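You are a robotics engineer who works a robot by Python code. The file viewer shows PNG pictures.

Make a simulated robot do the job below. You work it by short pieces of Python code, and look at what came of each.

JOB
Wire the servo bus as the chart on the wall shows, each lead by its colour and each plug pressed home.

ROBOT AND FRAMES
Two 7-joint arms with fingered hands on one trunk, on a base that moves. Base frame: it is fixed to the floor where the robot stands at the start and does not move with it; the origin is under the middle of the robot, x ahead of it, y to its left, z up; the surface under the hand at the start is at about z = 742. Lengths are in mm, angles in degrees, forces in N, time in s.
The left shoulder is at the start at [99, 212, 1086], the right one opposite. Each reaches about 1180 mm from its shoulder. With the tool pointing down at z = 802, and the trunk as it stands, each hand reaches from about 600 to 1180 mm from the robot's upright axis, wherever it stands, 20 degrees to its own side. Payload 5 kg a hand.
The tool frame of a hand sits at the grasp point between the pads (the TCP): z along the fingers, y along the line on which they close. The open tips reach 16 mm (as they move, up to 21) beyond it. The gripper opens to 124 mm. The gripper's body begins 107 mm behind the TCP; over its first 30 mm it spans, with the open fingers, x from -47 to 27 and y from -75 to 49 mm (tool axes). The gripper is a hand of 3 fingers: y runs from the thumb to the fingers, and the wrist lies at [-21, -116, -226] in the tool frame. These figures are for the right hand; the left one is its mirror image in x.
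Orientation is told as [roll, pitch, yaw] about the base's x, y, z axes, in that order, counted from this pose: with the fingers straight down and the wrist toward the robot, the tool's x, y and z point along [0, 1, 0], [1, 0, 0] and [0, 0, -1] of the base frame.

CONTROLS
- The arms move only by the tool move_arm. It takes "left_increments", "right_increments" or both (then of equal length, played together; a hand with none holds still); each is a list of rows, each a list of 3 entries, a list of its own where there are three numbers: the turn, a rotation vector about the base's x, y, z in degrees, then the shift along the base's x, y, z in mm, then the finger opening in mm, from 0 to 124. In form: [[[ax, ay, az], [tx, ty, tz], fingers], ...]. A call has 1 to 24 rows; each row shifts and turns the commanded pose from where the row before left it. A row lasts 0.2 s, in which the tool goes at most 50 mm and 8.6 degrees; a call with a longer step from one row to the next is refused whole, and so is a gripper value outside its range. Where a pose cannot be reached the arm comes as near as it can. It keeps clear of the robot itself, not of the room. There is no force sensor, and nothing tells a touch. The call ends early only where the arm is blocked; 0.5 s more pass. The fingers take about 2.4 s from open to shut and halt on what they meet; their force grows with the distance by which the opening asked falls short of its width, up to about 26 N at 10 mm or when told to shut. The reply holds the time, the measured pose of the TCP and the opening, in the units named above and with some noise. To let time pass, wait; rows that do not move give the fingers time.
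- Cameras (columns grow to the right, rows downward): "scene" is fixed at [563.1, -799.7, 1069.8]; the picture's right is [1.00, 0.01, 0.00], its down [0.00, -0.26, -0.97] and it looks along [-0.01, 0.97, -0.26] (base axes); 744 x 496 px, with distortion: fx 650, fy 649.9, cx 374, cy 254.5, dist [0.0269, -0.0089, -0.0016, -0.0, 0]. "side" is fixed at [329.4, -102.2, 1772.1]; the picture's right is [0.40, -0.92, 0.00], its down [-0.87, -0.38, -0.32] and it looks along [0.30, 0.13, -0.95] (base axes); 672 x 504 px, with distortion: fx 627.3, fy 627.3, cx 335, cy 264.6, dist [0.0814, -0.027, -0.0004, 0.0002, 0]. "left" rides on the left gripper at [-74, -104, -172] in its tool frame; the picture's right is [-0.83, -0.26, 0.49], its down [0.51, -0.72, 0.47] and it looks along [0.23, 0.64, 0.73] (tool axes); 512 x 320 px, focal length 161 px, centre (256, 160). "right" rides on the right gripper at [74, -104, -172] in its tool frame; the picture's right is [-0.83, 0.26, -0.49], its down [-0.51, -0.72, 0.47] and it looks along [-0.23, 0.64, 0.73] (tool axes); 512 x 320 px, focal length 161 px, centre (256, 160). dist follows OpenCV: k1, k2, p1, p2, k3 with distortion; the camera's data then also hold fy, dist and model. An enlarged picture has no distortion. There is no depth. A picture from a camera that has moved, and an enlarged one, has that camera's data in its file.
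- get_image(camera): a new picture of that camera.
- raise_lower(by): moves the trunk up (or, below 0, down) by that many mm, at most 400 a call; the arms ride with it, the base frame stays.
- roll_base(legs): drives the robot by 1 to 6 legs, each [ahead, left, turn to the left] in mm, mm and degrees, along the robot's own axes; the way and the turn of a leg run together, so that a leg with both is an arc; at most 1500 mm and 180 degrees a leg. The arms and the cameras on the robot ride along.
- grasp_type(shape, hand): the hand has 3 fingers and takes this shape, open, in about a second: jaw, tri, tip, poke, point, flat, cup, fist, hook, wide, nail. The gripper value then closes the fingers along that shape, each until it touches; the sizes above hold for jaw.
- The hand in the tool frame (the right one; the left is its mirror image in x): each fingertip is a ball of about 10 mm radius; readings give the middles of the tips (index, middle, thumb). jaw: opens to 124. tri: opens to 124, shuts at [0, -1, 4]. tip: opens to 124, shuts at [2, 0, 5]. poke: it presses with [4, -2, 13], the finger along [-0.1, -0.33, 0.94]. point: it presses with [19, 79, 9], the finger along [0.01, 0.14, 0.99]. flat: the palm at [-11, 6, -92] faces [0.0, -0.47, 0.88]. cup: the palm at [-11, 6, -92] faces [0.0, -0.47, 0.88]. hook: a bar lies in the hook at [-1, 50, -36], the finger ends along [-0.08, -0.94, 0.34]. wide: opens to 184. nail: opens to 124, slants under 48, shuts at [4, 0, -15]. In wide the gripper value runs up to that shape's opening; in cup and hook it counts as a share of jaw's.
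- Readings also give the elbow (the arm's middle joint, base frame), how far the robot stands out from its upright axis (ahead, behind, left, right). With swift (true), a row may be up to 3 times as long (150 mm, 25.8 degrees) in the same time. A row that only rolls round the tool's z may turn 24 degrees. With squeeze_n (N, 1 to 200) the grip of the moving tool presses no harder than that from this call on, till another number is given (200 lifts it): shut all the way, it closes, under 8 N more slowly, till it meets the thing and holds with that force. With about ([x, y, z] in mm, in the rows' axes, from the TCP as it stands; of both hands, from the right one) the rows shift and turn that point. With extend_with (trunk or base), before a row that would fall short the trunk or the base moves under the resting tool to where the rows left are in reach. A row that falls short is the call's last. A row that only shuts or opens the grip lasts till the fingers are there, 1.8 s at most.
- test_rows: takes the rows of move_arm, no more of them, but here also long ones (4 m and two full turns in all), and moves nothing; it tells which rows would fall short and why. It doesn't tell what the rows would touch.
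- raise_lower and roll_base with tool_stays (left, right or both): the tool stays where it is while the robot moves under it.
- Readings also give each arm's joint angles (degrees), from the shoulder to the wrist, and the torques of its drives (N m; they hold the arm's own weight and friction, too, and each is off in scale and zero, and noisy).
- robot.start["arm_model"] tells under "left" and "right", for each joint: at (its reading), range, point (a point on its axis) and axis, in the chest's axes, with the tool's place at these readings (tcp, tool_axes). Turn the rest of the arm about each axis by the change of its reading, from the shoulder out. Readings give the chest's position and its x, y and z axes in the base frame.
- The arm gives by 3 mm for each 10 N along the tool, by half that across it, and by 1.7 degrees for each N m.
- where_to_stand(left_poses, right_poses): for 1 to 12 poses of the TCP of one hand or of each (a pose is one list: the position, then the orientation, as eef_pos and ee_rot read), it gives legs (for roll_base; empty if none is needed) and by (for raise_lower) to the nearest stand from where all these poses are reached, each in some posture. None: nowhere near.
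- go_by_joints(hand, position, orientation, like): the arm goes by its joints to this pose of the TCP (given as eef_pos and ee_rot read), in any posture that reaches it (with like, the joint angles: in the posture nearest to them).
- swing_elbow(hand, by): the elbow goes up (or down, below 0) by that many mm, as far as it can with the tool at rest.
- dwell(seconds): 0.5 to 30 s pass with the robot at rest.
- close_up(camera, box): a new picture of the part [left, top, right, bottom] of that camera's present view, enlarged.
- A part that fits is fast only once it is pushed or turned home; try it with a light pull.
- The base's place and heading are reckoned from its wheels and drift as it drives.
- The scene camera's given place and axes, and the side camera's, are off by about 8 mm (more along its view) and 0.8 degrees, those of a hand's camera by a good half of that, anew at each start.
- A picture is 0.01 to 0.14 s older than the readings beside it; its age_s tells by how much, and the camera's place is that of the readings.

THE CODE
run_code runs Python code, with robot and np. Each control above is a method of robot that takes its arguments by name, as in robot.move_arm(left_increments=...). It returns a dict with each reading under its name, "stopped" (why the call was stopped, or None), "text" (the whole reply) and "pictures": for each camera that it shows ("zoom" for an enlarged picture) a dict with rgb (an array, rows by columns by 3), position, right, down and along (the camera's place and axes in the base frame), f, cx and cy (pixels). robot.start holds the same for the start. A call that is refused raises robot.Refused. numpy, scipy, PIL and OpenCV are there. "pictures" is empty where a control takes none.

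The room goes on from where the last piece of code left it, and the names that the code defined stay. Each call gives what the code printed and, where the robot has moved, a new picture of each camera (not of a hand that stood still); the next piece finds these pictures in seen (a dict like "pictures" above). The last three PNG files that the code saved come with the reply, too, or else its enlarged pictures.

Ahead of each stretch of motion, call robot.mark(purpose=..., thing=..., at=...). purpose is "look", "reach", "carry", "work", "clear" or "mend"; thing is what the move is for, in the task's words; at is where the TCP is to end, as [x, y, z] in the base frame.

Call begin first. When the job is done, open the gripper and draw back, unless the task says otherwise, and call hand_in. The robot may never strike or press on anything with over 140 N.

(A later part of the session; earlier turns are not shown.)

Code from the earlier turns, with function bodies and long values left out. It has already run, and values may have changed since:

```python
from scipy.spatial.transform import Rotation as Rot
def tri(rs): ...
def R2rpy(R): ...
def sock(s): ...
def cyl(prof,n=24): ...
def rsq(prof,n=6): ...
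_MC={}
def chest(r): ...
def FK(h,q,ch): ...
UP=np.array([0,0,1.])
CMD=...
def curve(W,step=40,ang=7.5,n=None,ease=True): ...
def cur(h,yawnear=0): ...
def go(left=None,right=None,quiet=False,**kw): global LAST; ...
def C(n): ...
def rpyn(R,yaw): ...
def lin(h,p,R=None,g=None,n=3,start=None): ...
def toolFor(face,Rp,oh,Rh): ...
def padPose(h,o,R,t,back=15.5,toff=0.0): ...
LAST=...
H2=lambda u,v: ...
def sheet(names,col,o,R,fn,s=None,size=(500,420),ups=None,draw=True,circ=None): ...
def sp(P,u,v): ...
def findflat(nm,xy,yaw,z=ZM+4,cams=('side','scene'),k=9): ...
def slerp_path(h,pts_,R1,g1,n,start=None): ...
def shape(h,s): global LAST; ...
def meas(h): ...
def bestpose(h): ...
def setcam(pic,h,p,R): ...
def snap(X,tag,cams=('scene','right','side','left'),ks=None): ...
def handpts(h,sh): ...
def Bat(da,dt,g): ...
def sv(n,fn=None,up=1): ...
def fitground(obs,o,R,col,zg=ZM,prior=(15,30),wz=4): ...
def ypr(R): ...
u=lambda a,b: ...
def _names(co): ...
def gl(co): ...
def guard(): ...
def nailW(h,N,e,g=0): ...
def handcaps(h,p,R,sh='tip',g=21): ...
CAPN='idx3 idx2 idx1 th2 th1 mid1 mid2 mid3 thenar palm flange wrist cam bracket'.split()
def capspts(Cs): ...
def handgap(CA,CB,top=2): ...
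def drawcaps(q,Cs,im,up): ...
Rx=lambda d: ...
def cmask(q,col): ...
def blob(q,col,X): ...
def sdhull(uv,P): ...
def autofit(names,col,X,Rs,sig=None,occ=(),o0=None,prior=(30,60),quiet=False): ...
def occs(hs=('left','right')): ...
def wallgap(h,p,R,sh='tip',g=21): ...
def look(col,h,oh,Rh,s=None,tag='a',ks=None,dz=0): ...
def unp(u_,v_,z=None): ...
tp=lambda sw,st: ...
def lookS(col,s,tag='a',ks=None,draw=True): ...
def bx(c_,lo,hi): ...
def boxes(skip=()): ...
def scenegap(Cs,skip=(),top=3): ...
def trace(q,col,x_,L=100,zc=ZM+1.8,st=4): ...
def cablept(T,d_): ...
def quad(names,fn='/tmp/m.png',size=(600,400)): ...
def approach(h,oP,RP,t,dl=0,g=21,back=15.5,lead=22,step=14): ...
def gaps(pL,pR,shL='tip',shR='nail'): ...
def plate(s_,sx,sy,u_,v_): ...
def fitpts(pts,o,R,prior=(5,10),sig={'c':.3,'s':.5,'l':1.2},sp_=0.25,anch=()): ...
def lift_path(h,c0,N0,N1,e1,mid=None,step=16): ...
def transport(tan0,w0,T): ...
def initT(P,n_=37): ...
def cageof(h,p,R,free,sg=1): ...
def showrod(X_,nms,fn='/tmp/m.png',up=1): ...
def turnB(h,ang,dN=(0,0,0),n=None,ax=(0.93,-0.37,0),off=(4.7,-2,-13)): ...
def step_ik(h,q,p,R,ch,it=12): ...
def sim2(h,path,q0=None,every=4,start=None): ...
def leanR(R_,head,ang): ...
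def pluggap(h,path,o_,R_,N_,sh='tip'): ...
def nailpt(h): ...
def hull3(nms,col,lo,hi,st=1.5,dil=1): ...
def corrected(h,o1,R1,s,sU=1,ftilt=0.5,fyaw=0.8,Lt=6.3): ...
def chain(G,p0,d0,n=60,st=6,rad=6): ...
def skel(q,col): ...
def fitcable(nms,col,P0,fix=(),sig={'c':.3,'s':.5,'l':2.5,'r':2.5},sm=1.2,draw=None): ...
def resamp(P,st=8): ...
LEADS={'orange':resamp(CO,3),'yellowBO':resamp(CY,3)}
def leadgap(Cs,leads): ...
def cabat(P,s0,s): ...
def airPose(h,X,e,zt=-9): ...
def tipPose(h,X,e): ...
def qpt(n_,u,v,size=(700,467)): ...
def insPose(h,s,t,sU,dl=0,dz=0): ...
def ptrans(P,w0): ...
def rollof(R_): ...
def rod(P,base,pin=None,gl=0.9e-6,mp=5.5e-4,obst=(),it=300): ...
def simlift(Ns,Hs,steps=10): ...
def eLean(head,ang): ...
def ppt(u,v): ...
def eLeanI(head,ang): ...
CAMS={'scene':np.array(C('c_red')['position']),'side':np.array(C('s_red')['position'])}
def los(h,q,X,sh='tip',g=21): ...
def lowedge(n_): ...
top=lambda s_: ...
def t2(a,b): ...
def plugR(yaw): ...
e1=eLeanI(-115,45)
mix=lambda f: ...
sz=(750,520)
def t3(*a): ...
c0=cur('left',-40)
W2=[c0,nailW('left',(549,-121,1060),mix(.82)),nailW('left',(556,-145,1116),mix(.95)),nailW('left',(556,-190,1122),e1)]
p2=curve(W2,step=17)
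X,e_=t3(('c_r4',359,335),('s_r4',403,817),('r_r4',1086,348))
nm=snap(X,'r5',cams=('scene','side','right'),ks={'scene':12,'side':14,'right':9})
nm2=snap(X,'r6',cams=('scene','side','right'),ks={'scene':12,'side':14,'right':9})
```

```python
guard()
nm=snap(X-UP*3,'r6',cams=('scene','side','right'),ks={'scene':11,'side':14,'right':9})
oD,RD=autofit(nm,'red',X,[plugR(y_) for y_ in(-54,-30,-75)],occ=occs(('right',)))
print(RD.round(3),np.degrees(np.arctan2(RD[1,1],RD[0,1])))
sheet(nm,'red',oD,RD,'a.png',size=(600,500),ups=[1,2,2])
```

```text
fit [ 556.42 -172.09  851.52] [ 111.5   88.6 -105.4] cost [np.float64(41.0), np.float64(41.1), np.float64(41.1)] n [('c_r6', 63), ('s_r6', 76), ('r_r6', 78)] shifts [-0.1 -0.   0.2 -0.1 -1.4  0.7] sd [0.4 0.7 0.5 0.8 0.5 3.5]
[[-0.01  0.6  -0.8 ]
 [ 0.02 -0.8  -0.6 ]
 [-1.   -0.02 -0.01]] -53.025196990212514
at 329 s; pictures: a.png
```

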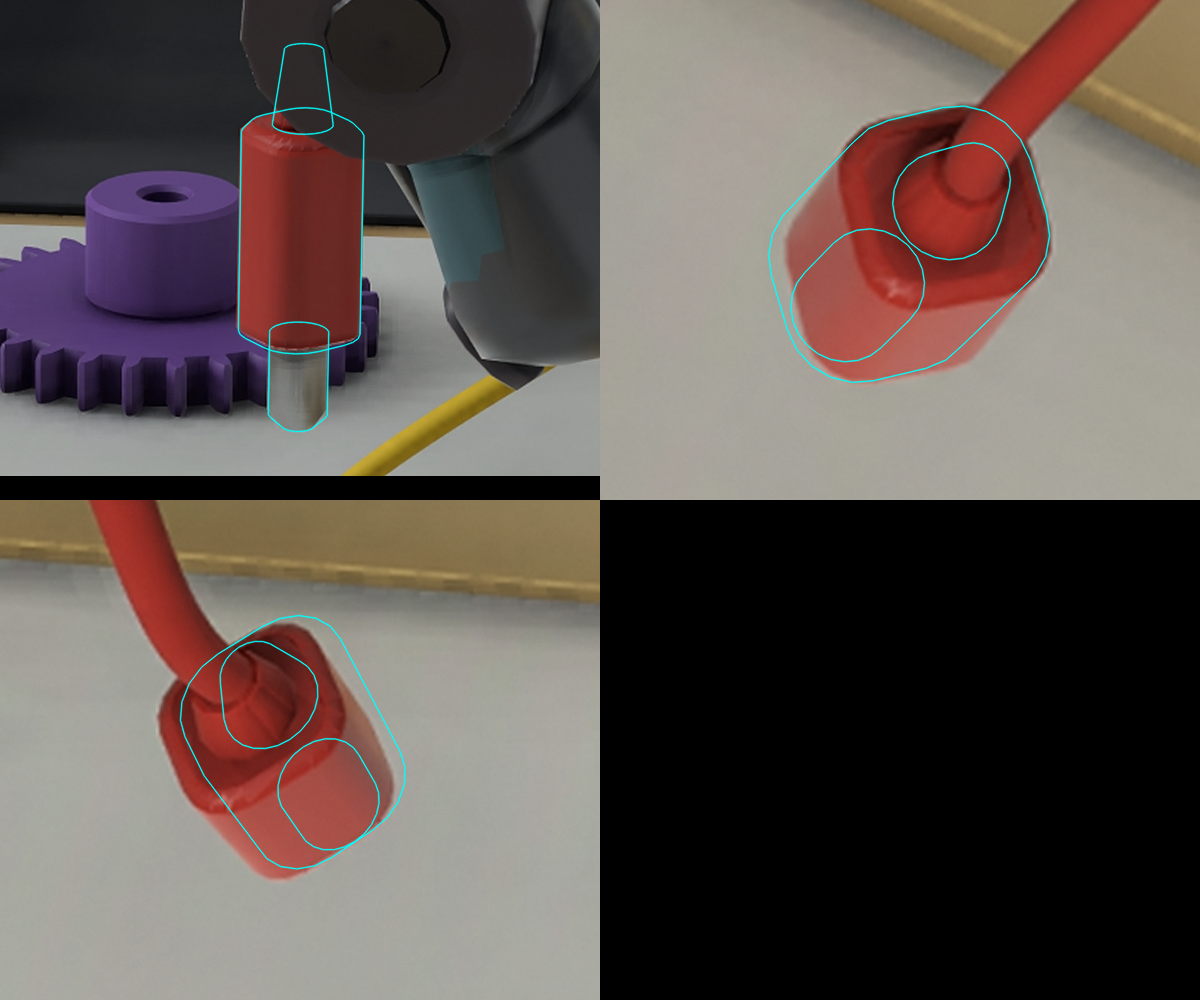

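```python
guard()
key=[k_ for k_ in _MC if k_[0]][0]
def setred(h_,r_,L_): 
    for k_ in [k_ for k_ in _MC if k_[0]]: _MC[k_]=[rsq([(-L_,h_-.7,r_-.6),(-L_+.8,h_,r_),(-.6,h_,r_),(0,h_-.5,r_-.4)]),cyl([(0,2.7),(8.0,2.7),(9.3,1.5)]),cyl([(-L_-7,1.8),(-L_,2.7)])]
for h_,r_,L_ in((4.75,2.4,20),(4.6,2.0,20),(4.9,2.8,20),(4.75,2.4,19.3)):
    setred(h_,r_,L_); print(h_,r_,L_,end=' '); autofit(nm,'red',X,[RD],occ=occs(('right',)))
setred(4.75,2.4,19.8); oD,RD=autofit(nm,'red',X,[RD],occ=occs(('right',)))
for dl in(0,8,15):
    for t_ in(50,56):
        pA,RA=padPose('right',oD,RD@Rx(-dl),t_,back=14.5); print(dl,t_,pA.round(0),R2rpy(RA).round(0),leadgap(handcaps('right',pA,RA,'tip',21),LEADS)[:1],handgap(handcaps('left',*CMD['left'][:2],'nail',10),handcaps('right',pA,RA,'tip',21),1))
        sim2('right',lin('right',pA,RA,21,n=8),every=19)
```

```text
4.75 2.4 20 fit [ 556.21 -172.62  851.59] [-171.    88.3  -24.1] cost [np.float64(36.1)] n [('c_r6', 63), ('s_r6', 76), ('r_r6', 78)] shifts [-0.1  0.   0.2 -0.2 -1.7  0.8] sd [0.4 0.7 0.5 0.6 0.5 2.1]
4.6 2.0 20 fit [ 556.05 -172.64  851.69] [-167.2   87.5  -20.1] cost [np.float64(36.7)] n [('c_r6', 63), ('s_r6', 76), ('r_r6', 78)] shifts [-0.   0.1  0.3 -0.2 -1.7  0.8] sd [0.4 0.8 0.6 0.6 0.6 2. ]
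4.9 2.8 20 fit [ 556.34 -172.44  851.52] [163.   88.8 -51. ] cost [np.float64(38.4)] n [('c_r6', 63), ('s_r6', 76), ('r_r6', 78)] shifts [-0.1 -0.   0.2 -0.1 -1.6  0.8] sd [0.4 0.7 0.5 0.7 0.6 2.3]
4.75 2.4 19.3 fit [ 556.12 -172.71  851.81] [-167.2   87.7  -20.3] cost [np.float64(36.5)] n [('c_r6', 63), ('s_r6', 76), ('r_r6', 78)] shifts [-0.1  0.1  0.2 -0.2 -1.8  0.7] sd [0.4 0.7 0.5 0.6 0.6 2.1]
fit [ 556.18 -172.65  851.67] [-169.8   88.1  -22.8] cost [np.float64(36.0)] n [('c_r6', 63), ('s_r6', 76), ('r_r6', 78)] shifts [-0.1  0.   0.2 -0.2 -1.7  0.7] sd [0.4 0.7 0.5 0.7 0.6 2.1]
0 50 [ 554. -175.  869.] [ 38.   1. -57.] [(55, 'green', 'idx3')] [(84, 'th1', 'cam')]
0 [ 594. -256.  892.] [ 109.   77. -103.  137.   30.  -60.  110.] elb [ 215. -669. 1201.] (273, 311) 0.0
7 [ 554. -175.  869.] [  99.   57. -107.  144.   10.  -98.  163.] elb [ 341. -596. 1128.] (220, 362) 2.8
right worst (table, wall) [220 311] miss 2.8 joint step 10
0 56 [ 554. -175.  870.] [ 32.   1. -57.] [(55, 'green', 'idx3')] [(76, 'th1', 'cam')]
0 [ 594. -256.  892.] [ 109.   76. -103.  137.   31.  -60.  109.] elb [ 218. -668. 1201.] (274, 310) 0.0
7 [ 554. -175.  870.] [  97.   56. -101.  144.   17. -100.  157.] elb [ 345. -591. 1121.] (234, 353) 0.0
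right worst (table, wall) [234 310] miss 0.0 joint step 9
8 50 [ 554. -175.  869.] [ 38.   1. -49.] [(53, 'green', 'idx3')] [(83, 'th1', 'cam')]
0 [ 594. -256.  892.] [ 109.   77. -103.  136.   31.  -58.  108.] elb [ 213. -670. 1202.] (273, 310) 0.0
7 [ 554. -175.  869.] [  98.   62. -106.  144.    7.  -87.  155.] elb [ 308. -619. 1137.] (220, 374) 4.7
right worst (table, wall) [220 310] miss 4.7 joint step 8
8 56 [ 555. -175.  870.] [ 32.   1. -49.] [(53, 'green', 'idx3')] [(74, 'th1', 'cam')]
0 [ 594. -256.  892.] [ 109.   77. -103.  136.   31.  -59.  108.] elb [ 216. -669. 1202.] (274, 308) 0.0
7 [ 555. -175.  870.] [  98.   61. -102.  144.   15.  -91.  150.] elb [ 320. -612. 1135.] (237, 363) 0.5
right worst (table, wall) [237 308] miss 0.5 joint step 8
15 50 [ 555. -176.  869.] [ 38.   1. -42.] [(52, 'green', 'idx3')] [(82, 'th1', 'cam')]
0 [ 594. -256.  892.] [ 109.   77. -103.  136.   31.  -57.  107.] elb [ 211. -670. 1202.] (273, 308) 0.0
7 [ 555. -176.  869.] [  96.   67. -103.  144.    6.  -78.  149.] elb [ 276. -637. 1141.] (221, 384) 1.7
right worst (table, wall) [221 308] miss 1.7 joint step 7
15 56 [ 555. -175.  870.] [ 32.   1. -42.] [(52, 'green', 'idx3')] [(73, 'th1', 'cam')]
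0 [ 594. -256.  892.] [ 110.   77. -103.  136.   32.  -58.  107.] elb [ 214. -669. 1202.] (274, 307) 0.0
7 [ 555. -175.  870.] [  99.   64. -103.  144.   14.  -82.  144.] elb [ 296. -628. 1146.] (238, 370) 0.0
right worst (table, wall) [238 307] miss 0.0 joint step 7
at 329 s; pictures: none, as the robot has not moved
```

```python
guard()
cL=cur('left',-20); eL=eLeanI(-95,45); N=np.array([580,-192,1118.])
pL=curve([cL,nailW('left',N,eL)],n=7)
oE=np.array([574,-172,848.]); RE=plugR(-36)
pA,RA=padPose('right',oE,RE,55,back=14.5); pre=pA+RE[:,2]*32-RA[:,2]*12
cR=cur('right',0); pR=curve([cR,[*pre,*rpyn(RA,0),24]],n=7)
print(gaps(pL,pR,'nail','tip')); sim2('left',pL,every=9); q=sim2('right',pR,every=9); sim2('right',[(pA,RA,24)],q0=q)
robot.mark(purpose='reach',thing='red lead plug',at=[float(v) for v in pA])
r=go(left=pL,right=pR)
nm=snap(oE+UP*10,'r7',cams=('scene','side','right','left'),ks={'scene':7,'side':9,'right':5,'left':8}); quad(nm,'b.png',size=(700,467))
```

```text
[46, 48, 53, 61, 72, 86, 92]
0 [ 560. -191. 1116.] [ 85.  24. -52. 127.  54. -72.  79.] elb [ 463.  381. 1008.] (141, 261) 0.0
6 [ 582. -192. 1112.] [ 85.  21. -54. 130.  36. -84.  97.] elb [469. 352. 999.] (132, 281) 0.0
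left worst (table, wall) [132 261] miss 0.0 joint step 4
0 [ 595. -262.  893.] [ 110.   78. -103.  136.   33.  -56.  104.] elb [ 207. -672. 1205.] (275, 303) 0.0
6 [ 550. -206.  876.] [  99.   73. -104.  144.    9.  -69.  139.] elb [ 231. -660. 1168.] (234, 386) 3.0
right worst (table, wall) [234 303] miss 3.0 joint step 7
0 [ 572. -175.  866.] [  99.   67. -103.  141.   10.  -72.  141.] elb [ 278. -638. 1151.] (225, 366) 0.0
right worst (table, wall) [225 366] miss 0.0 joint step 6
left t 330.6 [ 582.  -191.8 1112.8] [-45.4, -3.2, -2.3] err [0.23 0.21 0.45] [-0.36 -0.5  -0.01] w 0.0 [[-5.8, 6.7, -14.4], [12.4, -2.9, -69.0], [-2.2, -8.9, -17.2]]
   q [84.9, 20.7, -54.3, 130.6, 35.6, -83.3, 96.8] elbow [469.4, 351.8, 998.6] tq [33.21, -3.71, 15.66, 1.31, -0.95, 0.86, -0.72]
right t 330.6 [ 554.7 -209.9  875.1] [34.3, -0.2, -34.8] err [ 5.09 -3.48 -0.54] [-0.69  0.24  1.2 ] w 23.2 [[2.6, 22.4, 6.3], [-12.1, -4.6, -57.1], [0.4, -22.6, 2.4]]
   q [98.5, 74.1, -102.4, 143.8, 10.5, -67.7, 136.8] elbow [225.5, -661.5, 1165.7] tq [19.12, 7.08, 11.64, 8.71, -1.3, -0.13, 0.09]
at 332 s; pictures: scene, right, left, side, b.png
```

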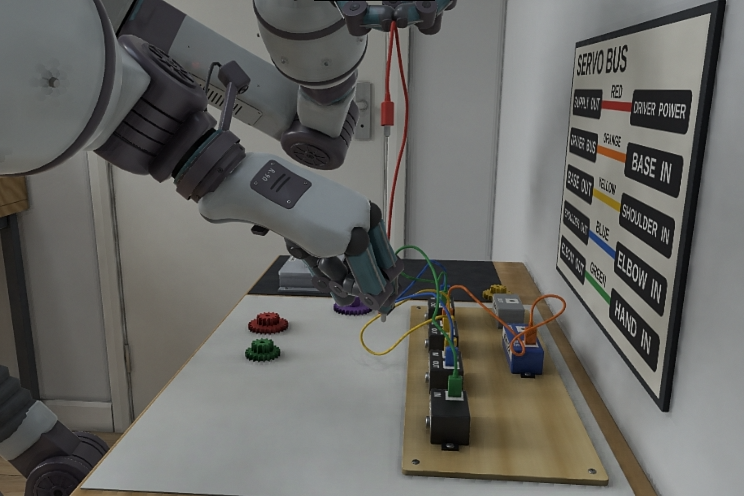

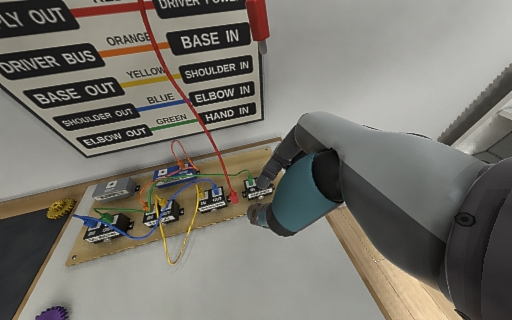

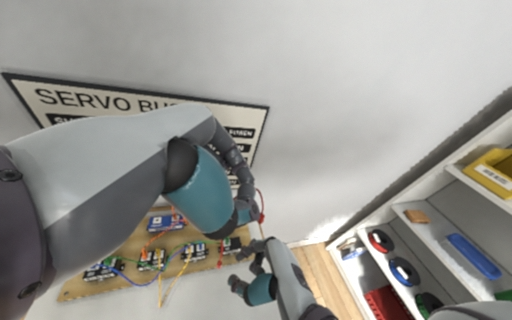

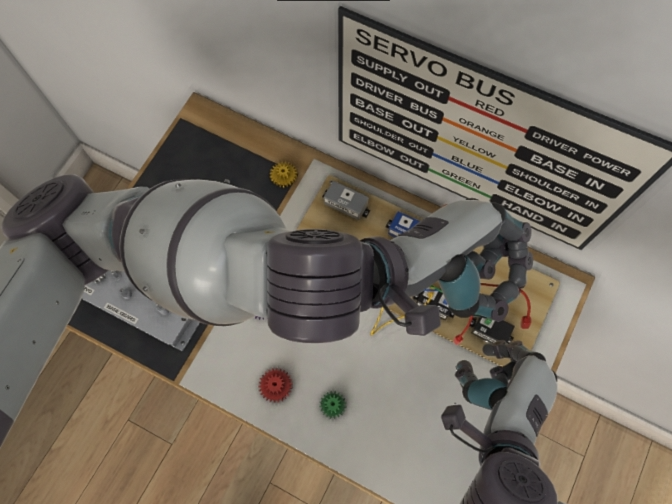

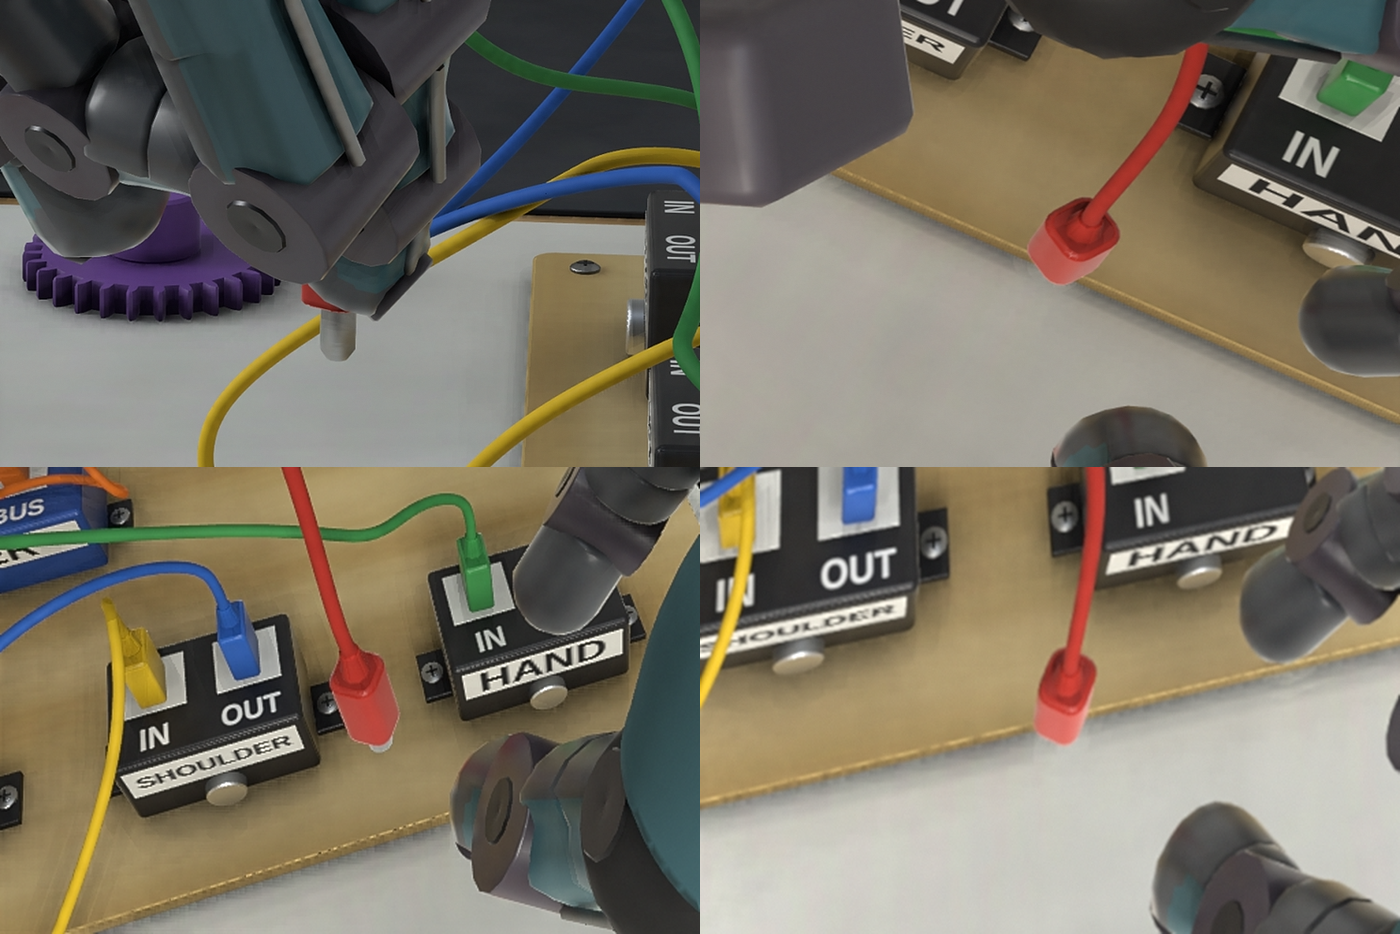

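```python
guard()
print(LAST['text'][:700])
X,e_=tri([qpt('s_r7',1073,243),qpt('r_r7',365,697),qpt('l_r7',1064,698)]); print(X,e_)
nm=snap(X,'r8',cams=('scene','side','right','left'),ks={'scene':11,'side':14,'right':7,'left':10})
oD,RD=autofit(nm[1:],'red',X,[plugR(y_) for y_ in(-36,-20)],occ=occs(('right',)))
print(RD.round(3),np.degrees(np.arctan2(RD[1,1],RD[0,1])))
sheet(nm,'red',oD,RD,'a.png',size=(600,500),ups=[1,1,2,2])
```

```text
t: 330.6
left_eef_pos: [582.0, -191.8, 1112.8]
left_ee_rot: [-45.4, -3.2, -2.3]
left_gripper_width: 0.0
left_shape: nail
left_fingertips: [[-5.8, 6.7, -14.4], [12.4, -2.9, -69.0], [-2.2, -8.9, -17.2]]
left_joint angles: [84.9, 20.7, -54.3, 130.6, 35.6, -83.3, 96.8]
left_joint torques: [33.21, -3.71, 15.66, 1.31, -0.95, 0.86, -0.72]
left_elbow: [469.4, 351.8, 998.6]
right_eef_pos: [554.7, -209.9, 875.1]
right_ee_rot: [34.3, -0.2, -34.8]
right_gripper_width: 23.2
right_shape: tip
right_fingertips: [[2.6, 22.4, 6.3], [-12.1, -4.6, -57.1], [0.4, -22.6, 2.4]]
right_joint angles: [98.5, 74.1, -102.4, 143.8, 10.5, -67.7, 136.8]
right_joint torques: [19.12, 7.08, 11.64, 8.71, -1.3, -0.13, 0.09]
righ
[ 574.31 -175.12  857.06] [0.41659525468466524, 0.07082125391548845, 0.448611479560055]
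fit [ 575.61 -175.36  845.6 ] [-152.5   89.1  -27.9] cost [np.float64(36.3), np.float64(36.3)] n [('s_r8', 73), ('r_r8', 76), ('l_r8', 97)] shifts [ 0.2 -0.  -0.1  0.3 -0.4  0.6] sd [0.9 0.6 2.5 0.5 0.7 2.1]
[[-0.01  0.82 -0.57]
 [-0.01 -0.57 -0.82]
 [-1.   -0.01  0.01]] -34.659512253326405
at 332 s; pictures: a.png
```

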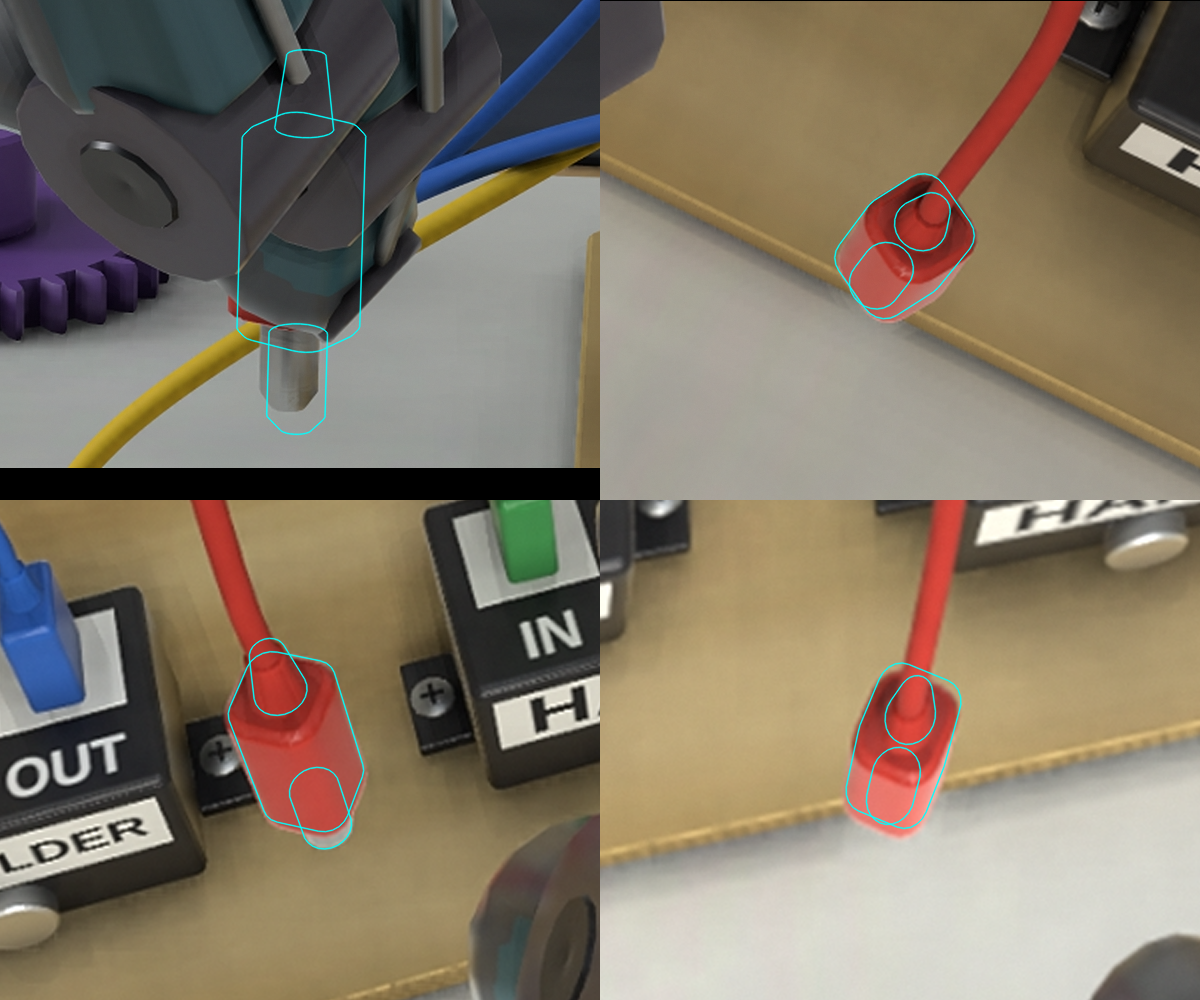

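```python
guard()
oD,RD=autofit(nm[1:],'red',X,[RD],occ=occs(('right',)),pts=[sp((9.3,0,0),289,406)])
pA,RA=padPose('right',oD,RD,55,back=14.3); print(pA,R2rpy(RA))
path=lin('right',pA,RA,22,n=4); sim2('right',path,every=9)
robot.mark(purpose='reach',thing='red lead plug',at=[float(v) for v in pA])
r=go(right=path)
nm=snap(oD+UP*8,'r9',cams=('scene','side','right','left'),ks={'scene':9,'side':12,'right':6,'left':9})
sheet(nm,'red',oD,RD,'a.png',size=(600,500),ups=[1,1,1,2],circ=('right',))
```

```text
fit [ 574.97 -175.18  847.7 ] [-136.2   89.5  -12.2] cost [np.float64(36.6)] n [('s_r8', 73), ('r_r8', 76), ('l_r8', 97)] shifts [ 0.2 -0.2  0.3  0.7 -0.5  0.4] sd [0.2 0.6 0.3 0.5 0.5 1.9]
[ 573.65 -178.08  865.34] [ 34.52   0.1  -34.03]
0 [ 556. -198.  873.] [  98.   72. -102.  144.   10.  -70.  139.] elb [ 242. -656. 1160.] (233, 382) 0.0
3 [ 574. -178.  865.] [  98.   68. -102.  141.   11.  -70.  138.] elb [ 270. -643. 1152.] (226, 363) 0.0
right worst (table, wall) [226 363] miss 0.0 joint step 2
right t 332.7 [ 578.5 -180.9  866.7] [33.8, -0.1, -32.9] err [ 4.85 -2.82  1.36] [-0.72  0.23  1.13] w 21.8 [[2.3, 21.0, 6.5], [-12.1, -4.6, -57.1], [-1.2, -22.0, 2.3]]
   q [100.1, 68.6, -103.3, 140.5, 12.0, -68.3, 136.6] elbow [266.5, -642.6, 1159.9] tq [21.11, 6.48, 12.66, 8.78, -1.45, -0.38, 0.09]
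at 333 s; pictures: scene, right, side, a.png
```

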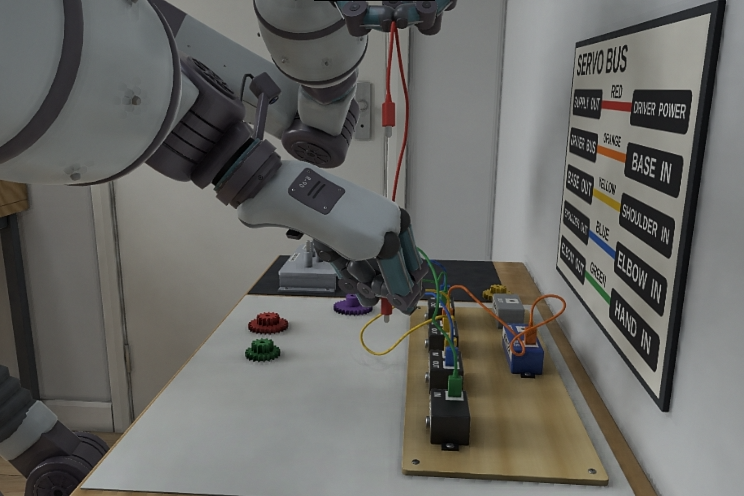

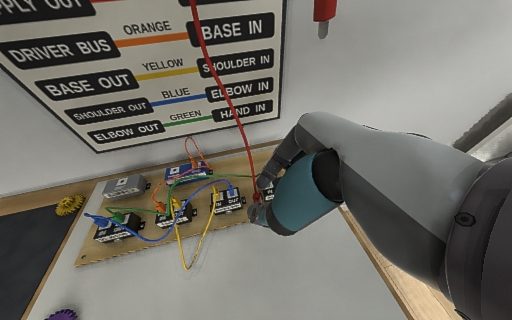

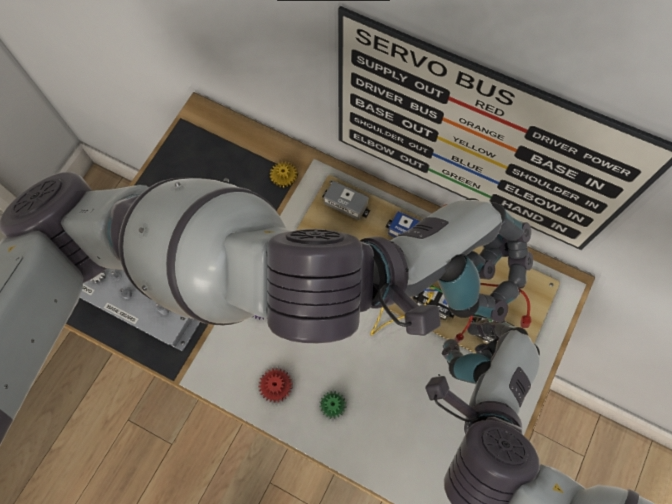

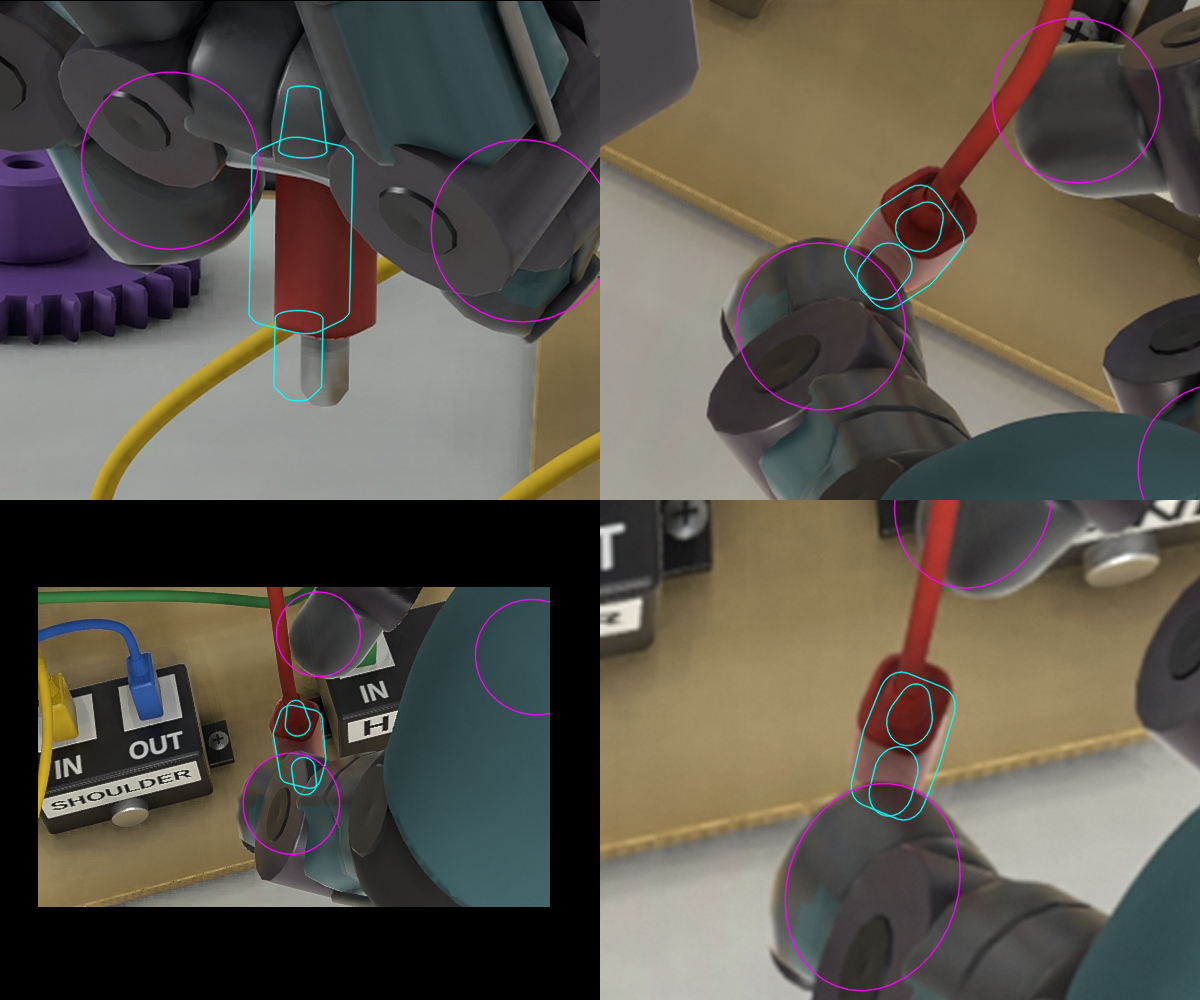

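```python
guard()
p_,R_,g_=CMD['right']; CMD['right']=[p_+np.array([4.9,-3.1,0.3]),Rot.from_rotvec(np.radians([-0.7,0.23,1.16])).as_matrix()@R_,g_]
print(CMD['right'][0],R2rpy(CMD['right'][1]),bestpose('right')[0],R2rpy(bestpose('right')[1]))
nm=snap(oD+UP*8,'r10',cams=('scene','side','right','left'),ks={'scene':9,'side':12,'right':6,'left':9})
o2,R2=autofit(nm,'red',oD+UP*10+[2.5,0,0],[RD],occ=occs(('right',)),o0=oD+[2.5,0,0],prior=(5,8))
sheet(nm,'red',o2,R2,'a.png',size=(600,500),ups=[1,1,2,2],circ=('right',))
pm,Rm=bestpose('right'); print('plug pinch point in tool',((o2-R2[:,0]*14.3-pm)@Rm).round(1),'axis',(R2[:,0]@Rm).round(2),'w',(R2[:,1]@Rm).round(2))
```

```text
[ 578.55 -181.18  865.64] [ 33.81  -0.09 -32.87] [ 577.64 -181.78  866.33] [ 33.74  -0.05 -32.92]
fit [ 578.36 -174.62  846.6 ] [  68.6   86.9 -166.6] cost [np.float64(73.4)] n [('c_r10', 51), ('s_r10', 82), ('r_r10', 70), ('l_r10', 133)] shifts [-0.3 -0.1  0.4 -0.3 -0.4 -0.  -0.3  0.5] sd [0.6 0.7 0.6 1.1 1.3 1.7]
plug pinch point in tool [ 1.7 -3.1  7.7] axis [-0.51 -0.01  0.86] w [-0.03  1.   -0.01]
at 333 s; pictures: a.png
```

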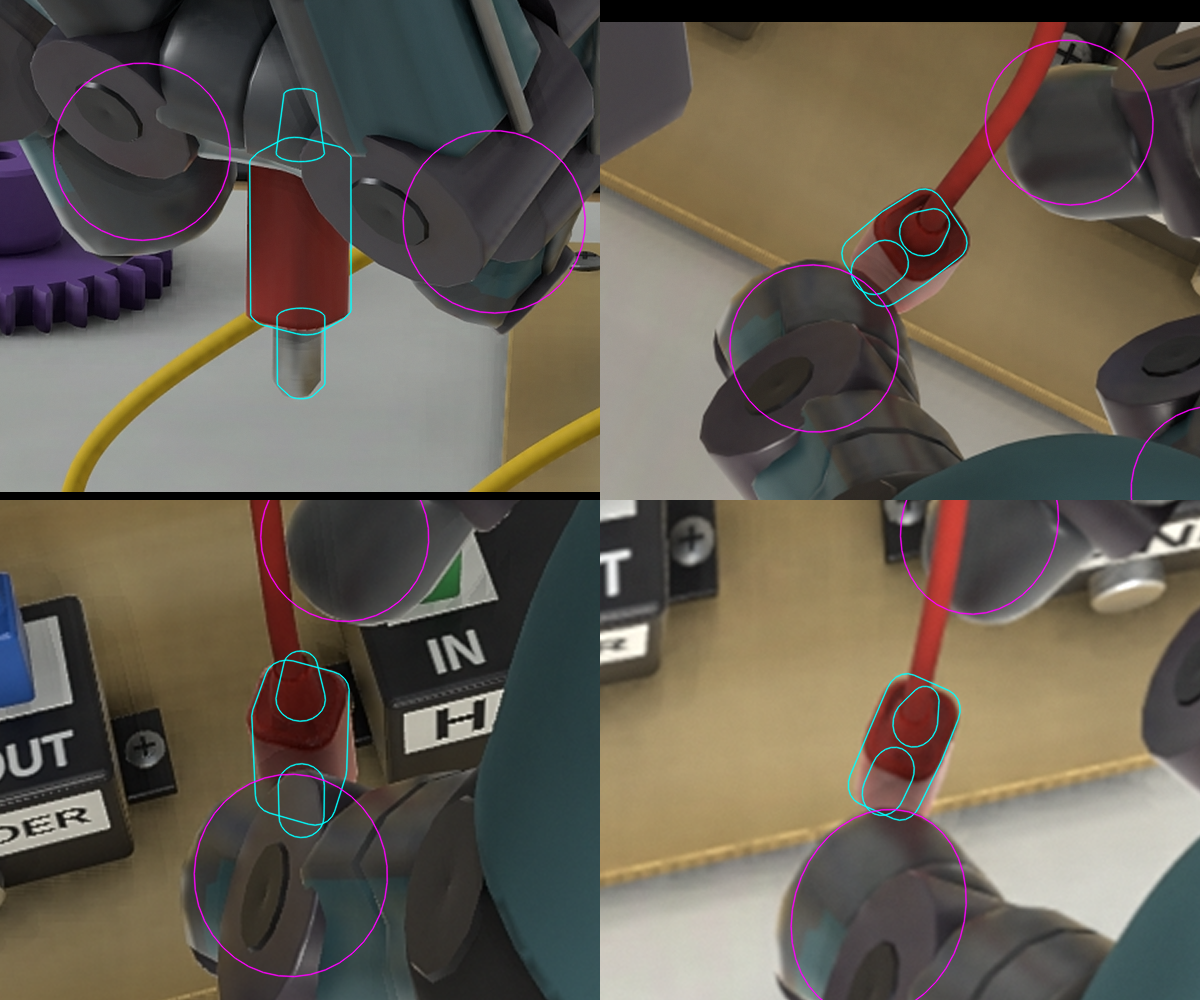

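```python
guard()
p_,R_,g_=CMD['right']; pn=p_+R_@np.array([0.5,-2.2,2.7])
robot.mark(purpose='reach',thing='red lead plug',at=[float(v) for v in pn])
r=go(right=[(pn,R_,22.),(pn,R_,22.),(pn,R_,11.),(pn,R_,0.),(pn,R_,0.)],squeeze_n=15)
nm=snap(o2+UP*8,'r11',cams=('scene','side','right','left'),ks={'scene':9,'side':12,'right':6,'left':9})
sheet(nm,'red',o2,RD,'a.png',size=(600,500),ups=[1,1,2,2],circ=('right',))
```

```text
right t 334.9 [ 576.2 -179.   863.7] [33.8, -0.1, -32.9] err [-1.55 -0.62  0.03] [-0.02 -0.   -0.03] w 7.3 [[3.6, 10.3, 5.0], [-12.3, -4.7, -60.4], [-0.7, -14.0, 3.0]]
   q [99.7, 68.2, -103.3, 140.5, 11.6, -68.7, 137.0] elbow [271.0, -643.9, 1156.3] tq [21.72, 6.44, 12.14, 8.39, -1.38, -0.23, -0.02]
at 335 s; pictures: scene, right, side, a.png
```

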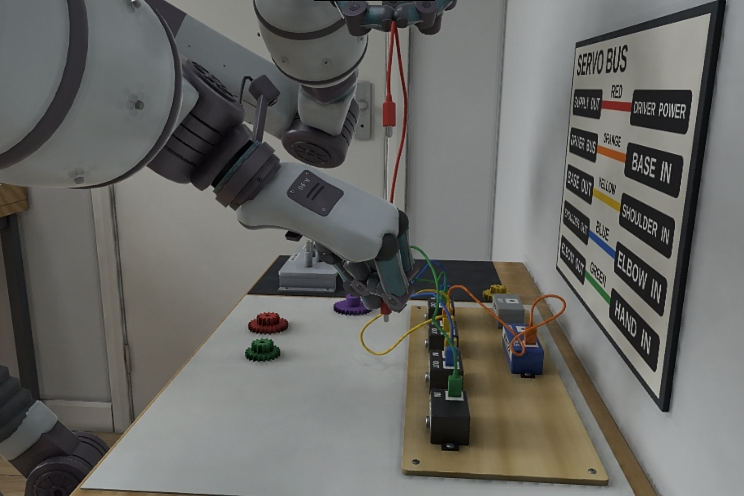

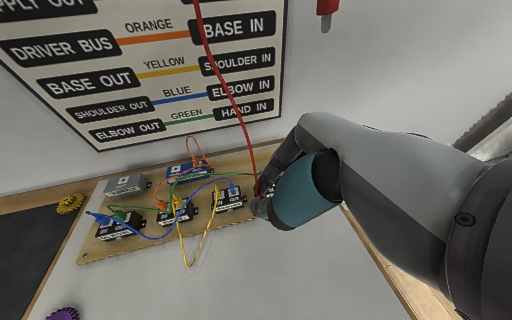

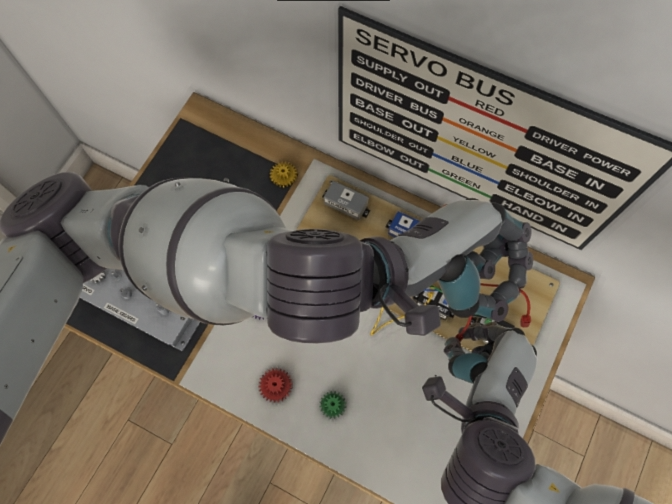

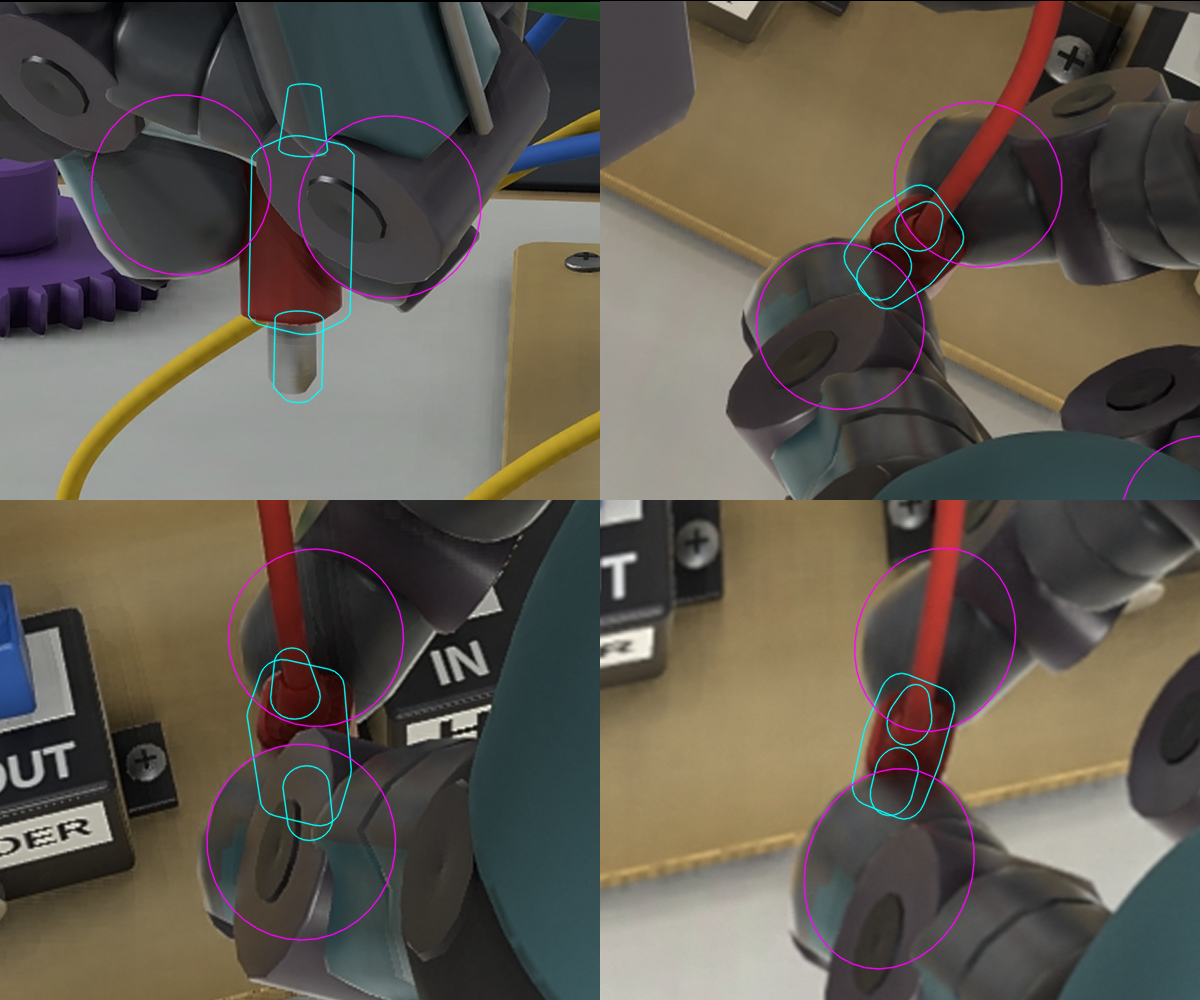

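```python
guard()
oP=np.array([577.3,-176.0,847.4]); RP=plugR(-33)
pm,Rm=bestpose('right'); oh=(oP-pm)@Rm; Rh=Rm.T@RP; print(oh,Rh[:,0])
S=sock('SUP'); YW=-28
pS,RS_=toolFor(S+UP*24,plugR(YW),oh,Rh); eS=rpyn(RS_,0); print(pS,eS)
cR=cur('right',0); cL=cur('left',0)
def vis(o_,X,caps):
    Pc,rc,I=caps; d=(X-o_)/np.linalg.norm(X-o_); al=(Pc-o_)@d; dist=np.linalg.norm(np.cross(Pc-o_,d),axis=1)-rc; dist[(al>np.linalg.norm(X-o_)+3)|(al<45)]=999; return round(dist.min())
def allcaps(h,q,sh,g):
    x,R,P,A=FK(h,q,chest(LAST)); Pc,rc,I=capspts(handcaps(h,x,R,sh,g)); u=np.linspace(0,1,15)[:,None]
    Pa=np.vstack([P[1]*(1-u)+P[3]*u,P[3]*(1-u)+P[4]*u,P[4]*(1-u)+P[6]*u]); return np.vstack([Pc,Pa]),np.r_[rc,[75]*15,[65]*15,[48]*15],None
WR=[cR,[600,-172,915,*cR[3:6],0],[680,-110,935,*eS,0],[735,20,905,*eS,0],[*(pS+[-3,-6,30]),*eS,0],[*pS,*eS,0]]
pR=curve(WR,step=26); qR=sim2('right',pR,every=30); print(len(pR),[leadgap(handcaps('right',p,R,'tip',10),LEADS)[0] for p,R,g in pR[::2]],min(wallgap('right',p,R,'tip',10) for p,R,g in pR))
cR_=allcaps('right',qR,'tip',8)
for N,head,lean in(((715,185,950),-95,45),((700,190,950),-115,45),((690,185,955),-130,45),((720,200,930),-110,30),((680,180,950),-100,35)):
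    eL=eLeanI(head,lean); WL=[cL,nailW('left',(610,-150,1150),cL[3:6]),nailW('left',(660,20,1120),(cL[3:6]+eL)/2),nailW('left',N,eL)]
    pL=curve(WL,n=len(pR)); qL=sim2('left',pL,every=99); cL_=allcaps('left',qL,'nail',5); cam=pL[-1][0]+pL[-1][1]@np.array([-74,-104,-172.])
    Xt=S+UP*3; print(N,head,'gaps',min(gaps(pL,pR,'nail','tip')),'wall',wallgap('left',*pL[-1][:2],'nail',10),'vis scene',vis(CAMS['scene'],Xt,cR_),'side',vis(CAMS['side'],Xt,cR_),vis(CAMS['side'],Xt,cL_),'left',vis(cam,Xt,cL_),vis(cam,Xt,cR_),cam.round(0))
```

```text
[-6.52 -0.61 15.47] [-0.56 -0.    0.83]
[759.17  76.19 818.2 ] [ 33.77  -0.05 -27.91]
0 [ 581. -178.  878.] [ 101.   68. -102.  141.   14.  -69.  136.] elb [ 273. -644. 1162.] (240, 354) 0.0
17 [759.  76. 818.] [101.  29. -99. 107.  21. -69. 136.] elb [ 489. -415. 1099.] (134, 179) 0.0
right worst (table, wall) [134 179] miss 0.0 joint step 4
18 [(38, 'green', 'idx3'), (62, 'green', 'idx3'), (46, 'green', 'th2'), (50, 'green', 'th2'), (65, 'green', 'th1'), (81, 'orange', 'th2'), (86, 'oloop', 'mid1'), (73, 'blue', 'th1'), (49, 'blue', 'thenar')] 22.0
0 [ 590. -182. 1124.] [ 86.  22. -53. 130.  38. -83.  96.] elb [ 473.  361. 1009.] (142, 275) 0.0
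17 [717. 185. 944.] [ 60.  59. -36. 113.  73. -43.  48.] elb [ 238.  610. 1019.] (168, 199) 0.0
left worst (table, wall) [142 199] miss 0.0 joint step 4
(715, 185, 950) -95 gaps 58 wall 56.0 vis scene 24 side -12 133 left 9 1 [ 608.  259. 1113.]
0 [ 590. -182. 1124.] [ 86.  22. -53. 130.  38. -83.  96.] elb [ 473.  361. 1009.] (142, 275) 0.0
17 [702. 189. 944.] [ 62.  54. -32. 103.  98. -56.  15.] elb [263. 588. 999.] (159, 148) 0.0
left worst (table, wall) [142 148] miss 0.0 joint step 6
(700, 190, 950) -115 gaps 60 wall 60.0 vis scene 24 side -12 127 left -2 4 [ 624.  296. 1113.]
0 [ 590. -182. 1123.] [ 86.  22. -53. 130.  38. -83.  96.] elb [ 473.  361. 1009.] (142, 275) 0.0
17 [691. 184. 949.] [ 66.  49. -32.  96. 106. -69.   1.] elb [300. 561. 990.] (152, 103) 0.0
left worst (table, wall) [142 103] miss 0.0 joint step 8
(690, 185, 955) -130 gaps 60 wall 56.0 vis scene 24 side -12 113 left -4 5 [ 644.  307. 1118.]
0 [ 591. -181. 1124.] [ 86.  22. -53. 130.  38. -83.  96.] elb [ 473.  362. 1010.] (143, 274) 0.0
17 [722. 201. 925.] [ 67.  57. -40. 107.  80. -54.  25.] elb [ 274.  599. 1029.] (182, 158) 0.0
left worst (table, wall) [143 158] miss 0.0 joint step 5
(720, 200, 930) -110 gaps 65 wall 48.0 vis scene 24 side -12 136 left 31 1 [ 620.  257. 1104.]
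0 [ 590. -182. 1123.] [ 86.  22. -53. 130.  38. -83.  96.] elb [ 473.  361. 1009.] (142, 275) 0.0
17 [682. 181. 944.] [ 63.  61. -39. 118.  69. -49.  47.] elb [ 239.  621. 1041.] (192, 221) 0.0
left worst (table, wall) [142 221] miss 0.0 joint step 3
(680, 180, 950) -100 gaps 58 wall 90.0 vis scene 24 side -12 120 left 18 -1 [ 574.  234. 1122.]
at 335 s; pictures: none, as the robot has not moved
```

```python
guard()
eL=eLeanI(-105,35); N=(722,198,930)
WL=[cL,nailW('left',(612,-135,1150),cL[3:6]),nailW('left',(680,10,1130),(cL[3:6]*.6+eL*.4)),nailW('left',(712,145,1030),(cL[3:6]*.2+eL*.8)),nailW('left',N,eL)]
pL=curve(WL,n=len(pR)); qL=sim2('left',pL,every=99)
out=[]
for (pl,Rl,_),(pr,Rr,_) in zip(pL,pR):
    n_=pl+Rl@np.array([-4.1,-1.5,-8]); b_=pr+Rr@(oh-Rh[:,0]*27); r2=n_+[-8,-40,-80]; Pc,rc,I=capspts(handcaps('right',pr,Rr,'tip',10))
    out.append((round(np.linalg.norm(n_-b_)),round((np.linalg.norm(Pc-r2,axis=1)-rc).min()-15)))
print(out,min(gaps(pL,pR,'nail','tip')),wallgap('left',*pL[-1][:2],'nail',10))
```

```text
0 [ 589. -179. 1123.] [ 86.  22. -53. 130.  39. -83.  96.] elb [ 472.  364. 1009.] (142, 276) 0.0
17 [724. 199. 924.] [ 65.  57. -38. 108.  79. -50.  31.] elb [ 263.  601. 1022.] (173, 166) 0.0
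left worst (table, wall) [142 166] miss 0.0 joint step 5
[(243, 51), (237, 54), (228, 56), (222, 56), (219, 55), (216, 57), (214, 59), (213, 62), (210, 62), (203, 60), (195, 55), (185, 51), (175, 47), (169, 45), (165, 46), (162, 47), (163, 52), (164, 54)] 70 48.0
at 335 s; pictures: none, as the robot has not moved
```

```python
guard()
robot.mark(purpose='carry',thing='red lead plug to SUPPLY OUT',at=[float(v) for v in pS])
go(right=pR[:1],squeeze_n=26,quiet=True) if False else None
r=go(left=pL,right=pR)
nm=snap(S+UP*20,'s1',ks={'scene':12,'left':8,'right':6,'side':11})
sheet(nm,'red',S+UP*22,plugR(YW),'a.png',s='SUP',size=(700,600),draw=False)
```

```text
left t 339.1 [723.6 200.  925.2] [-35.2, -3.6, -12.6] err [-0.39  1.37  0.74] [-0.24 -0.45  0.21] w 0.0 [[-5.8, 6.7, -14.4], [12.4, -2.9, -69.0], [-2.2, -8.9, -17.2]]
   q [64.1, 57.5, -38.2, 108.4, 78.5, -49.4, 31.3] elbow [259.8, 604.5, 1025.7] tq [28.93, 17.12, 19.13, 3.46, 0.35, 0.99, -0.64]
right t 339.1 [757.1  76.6 818.2] [33.6, 0.0, -28.0] err [-2.07  0.41 -0.  ] [-0.12  0.12 -0.09] w 6.6 [[3.6, 10.3, 5.0], [-13.0, -1.5, -71.1], [-0.3, -14.0, 2.8]]
   q [100.5, 29.2, -98.9, 106.8, 20.5, -69.2, 135.2] elbow [488.2, -413.9, 1096.5] tq [36.47, 0.42, 16.32, 6.34, -1.49, -0.07, 0.08]
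at 339 s; pictures: scene, right, left, side, a.png
```

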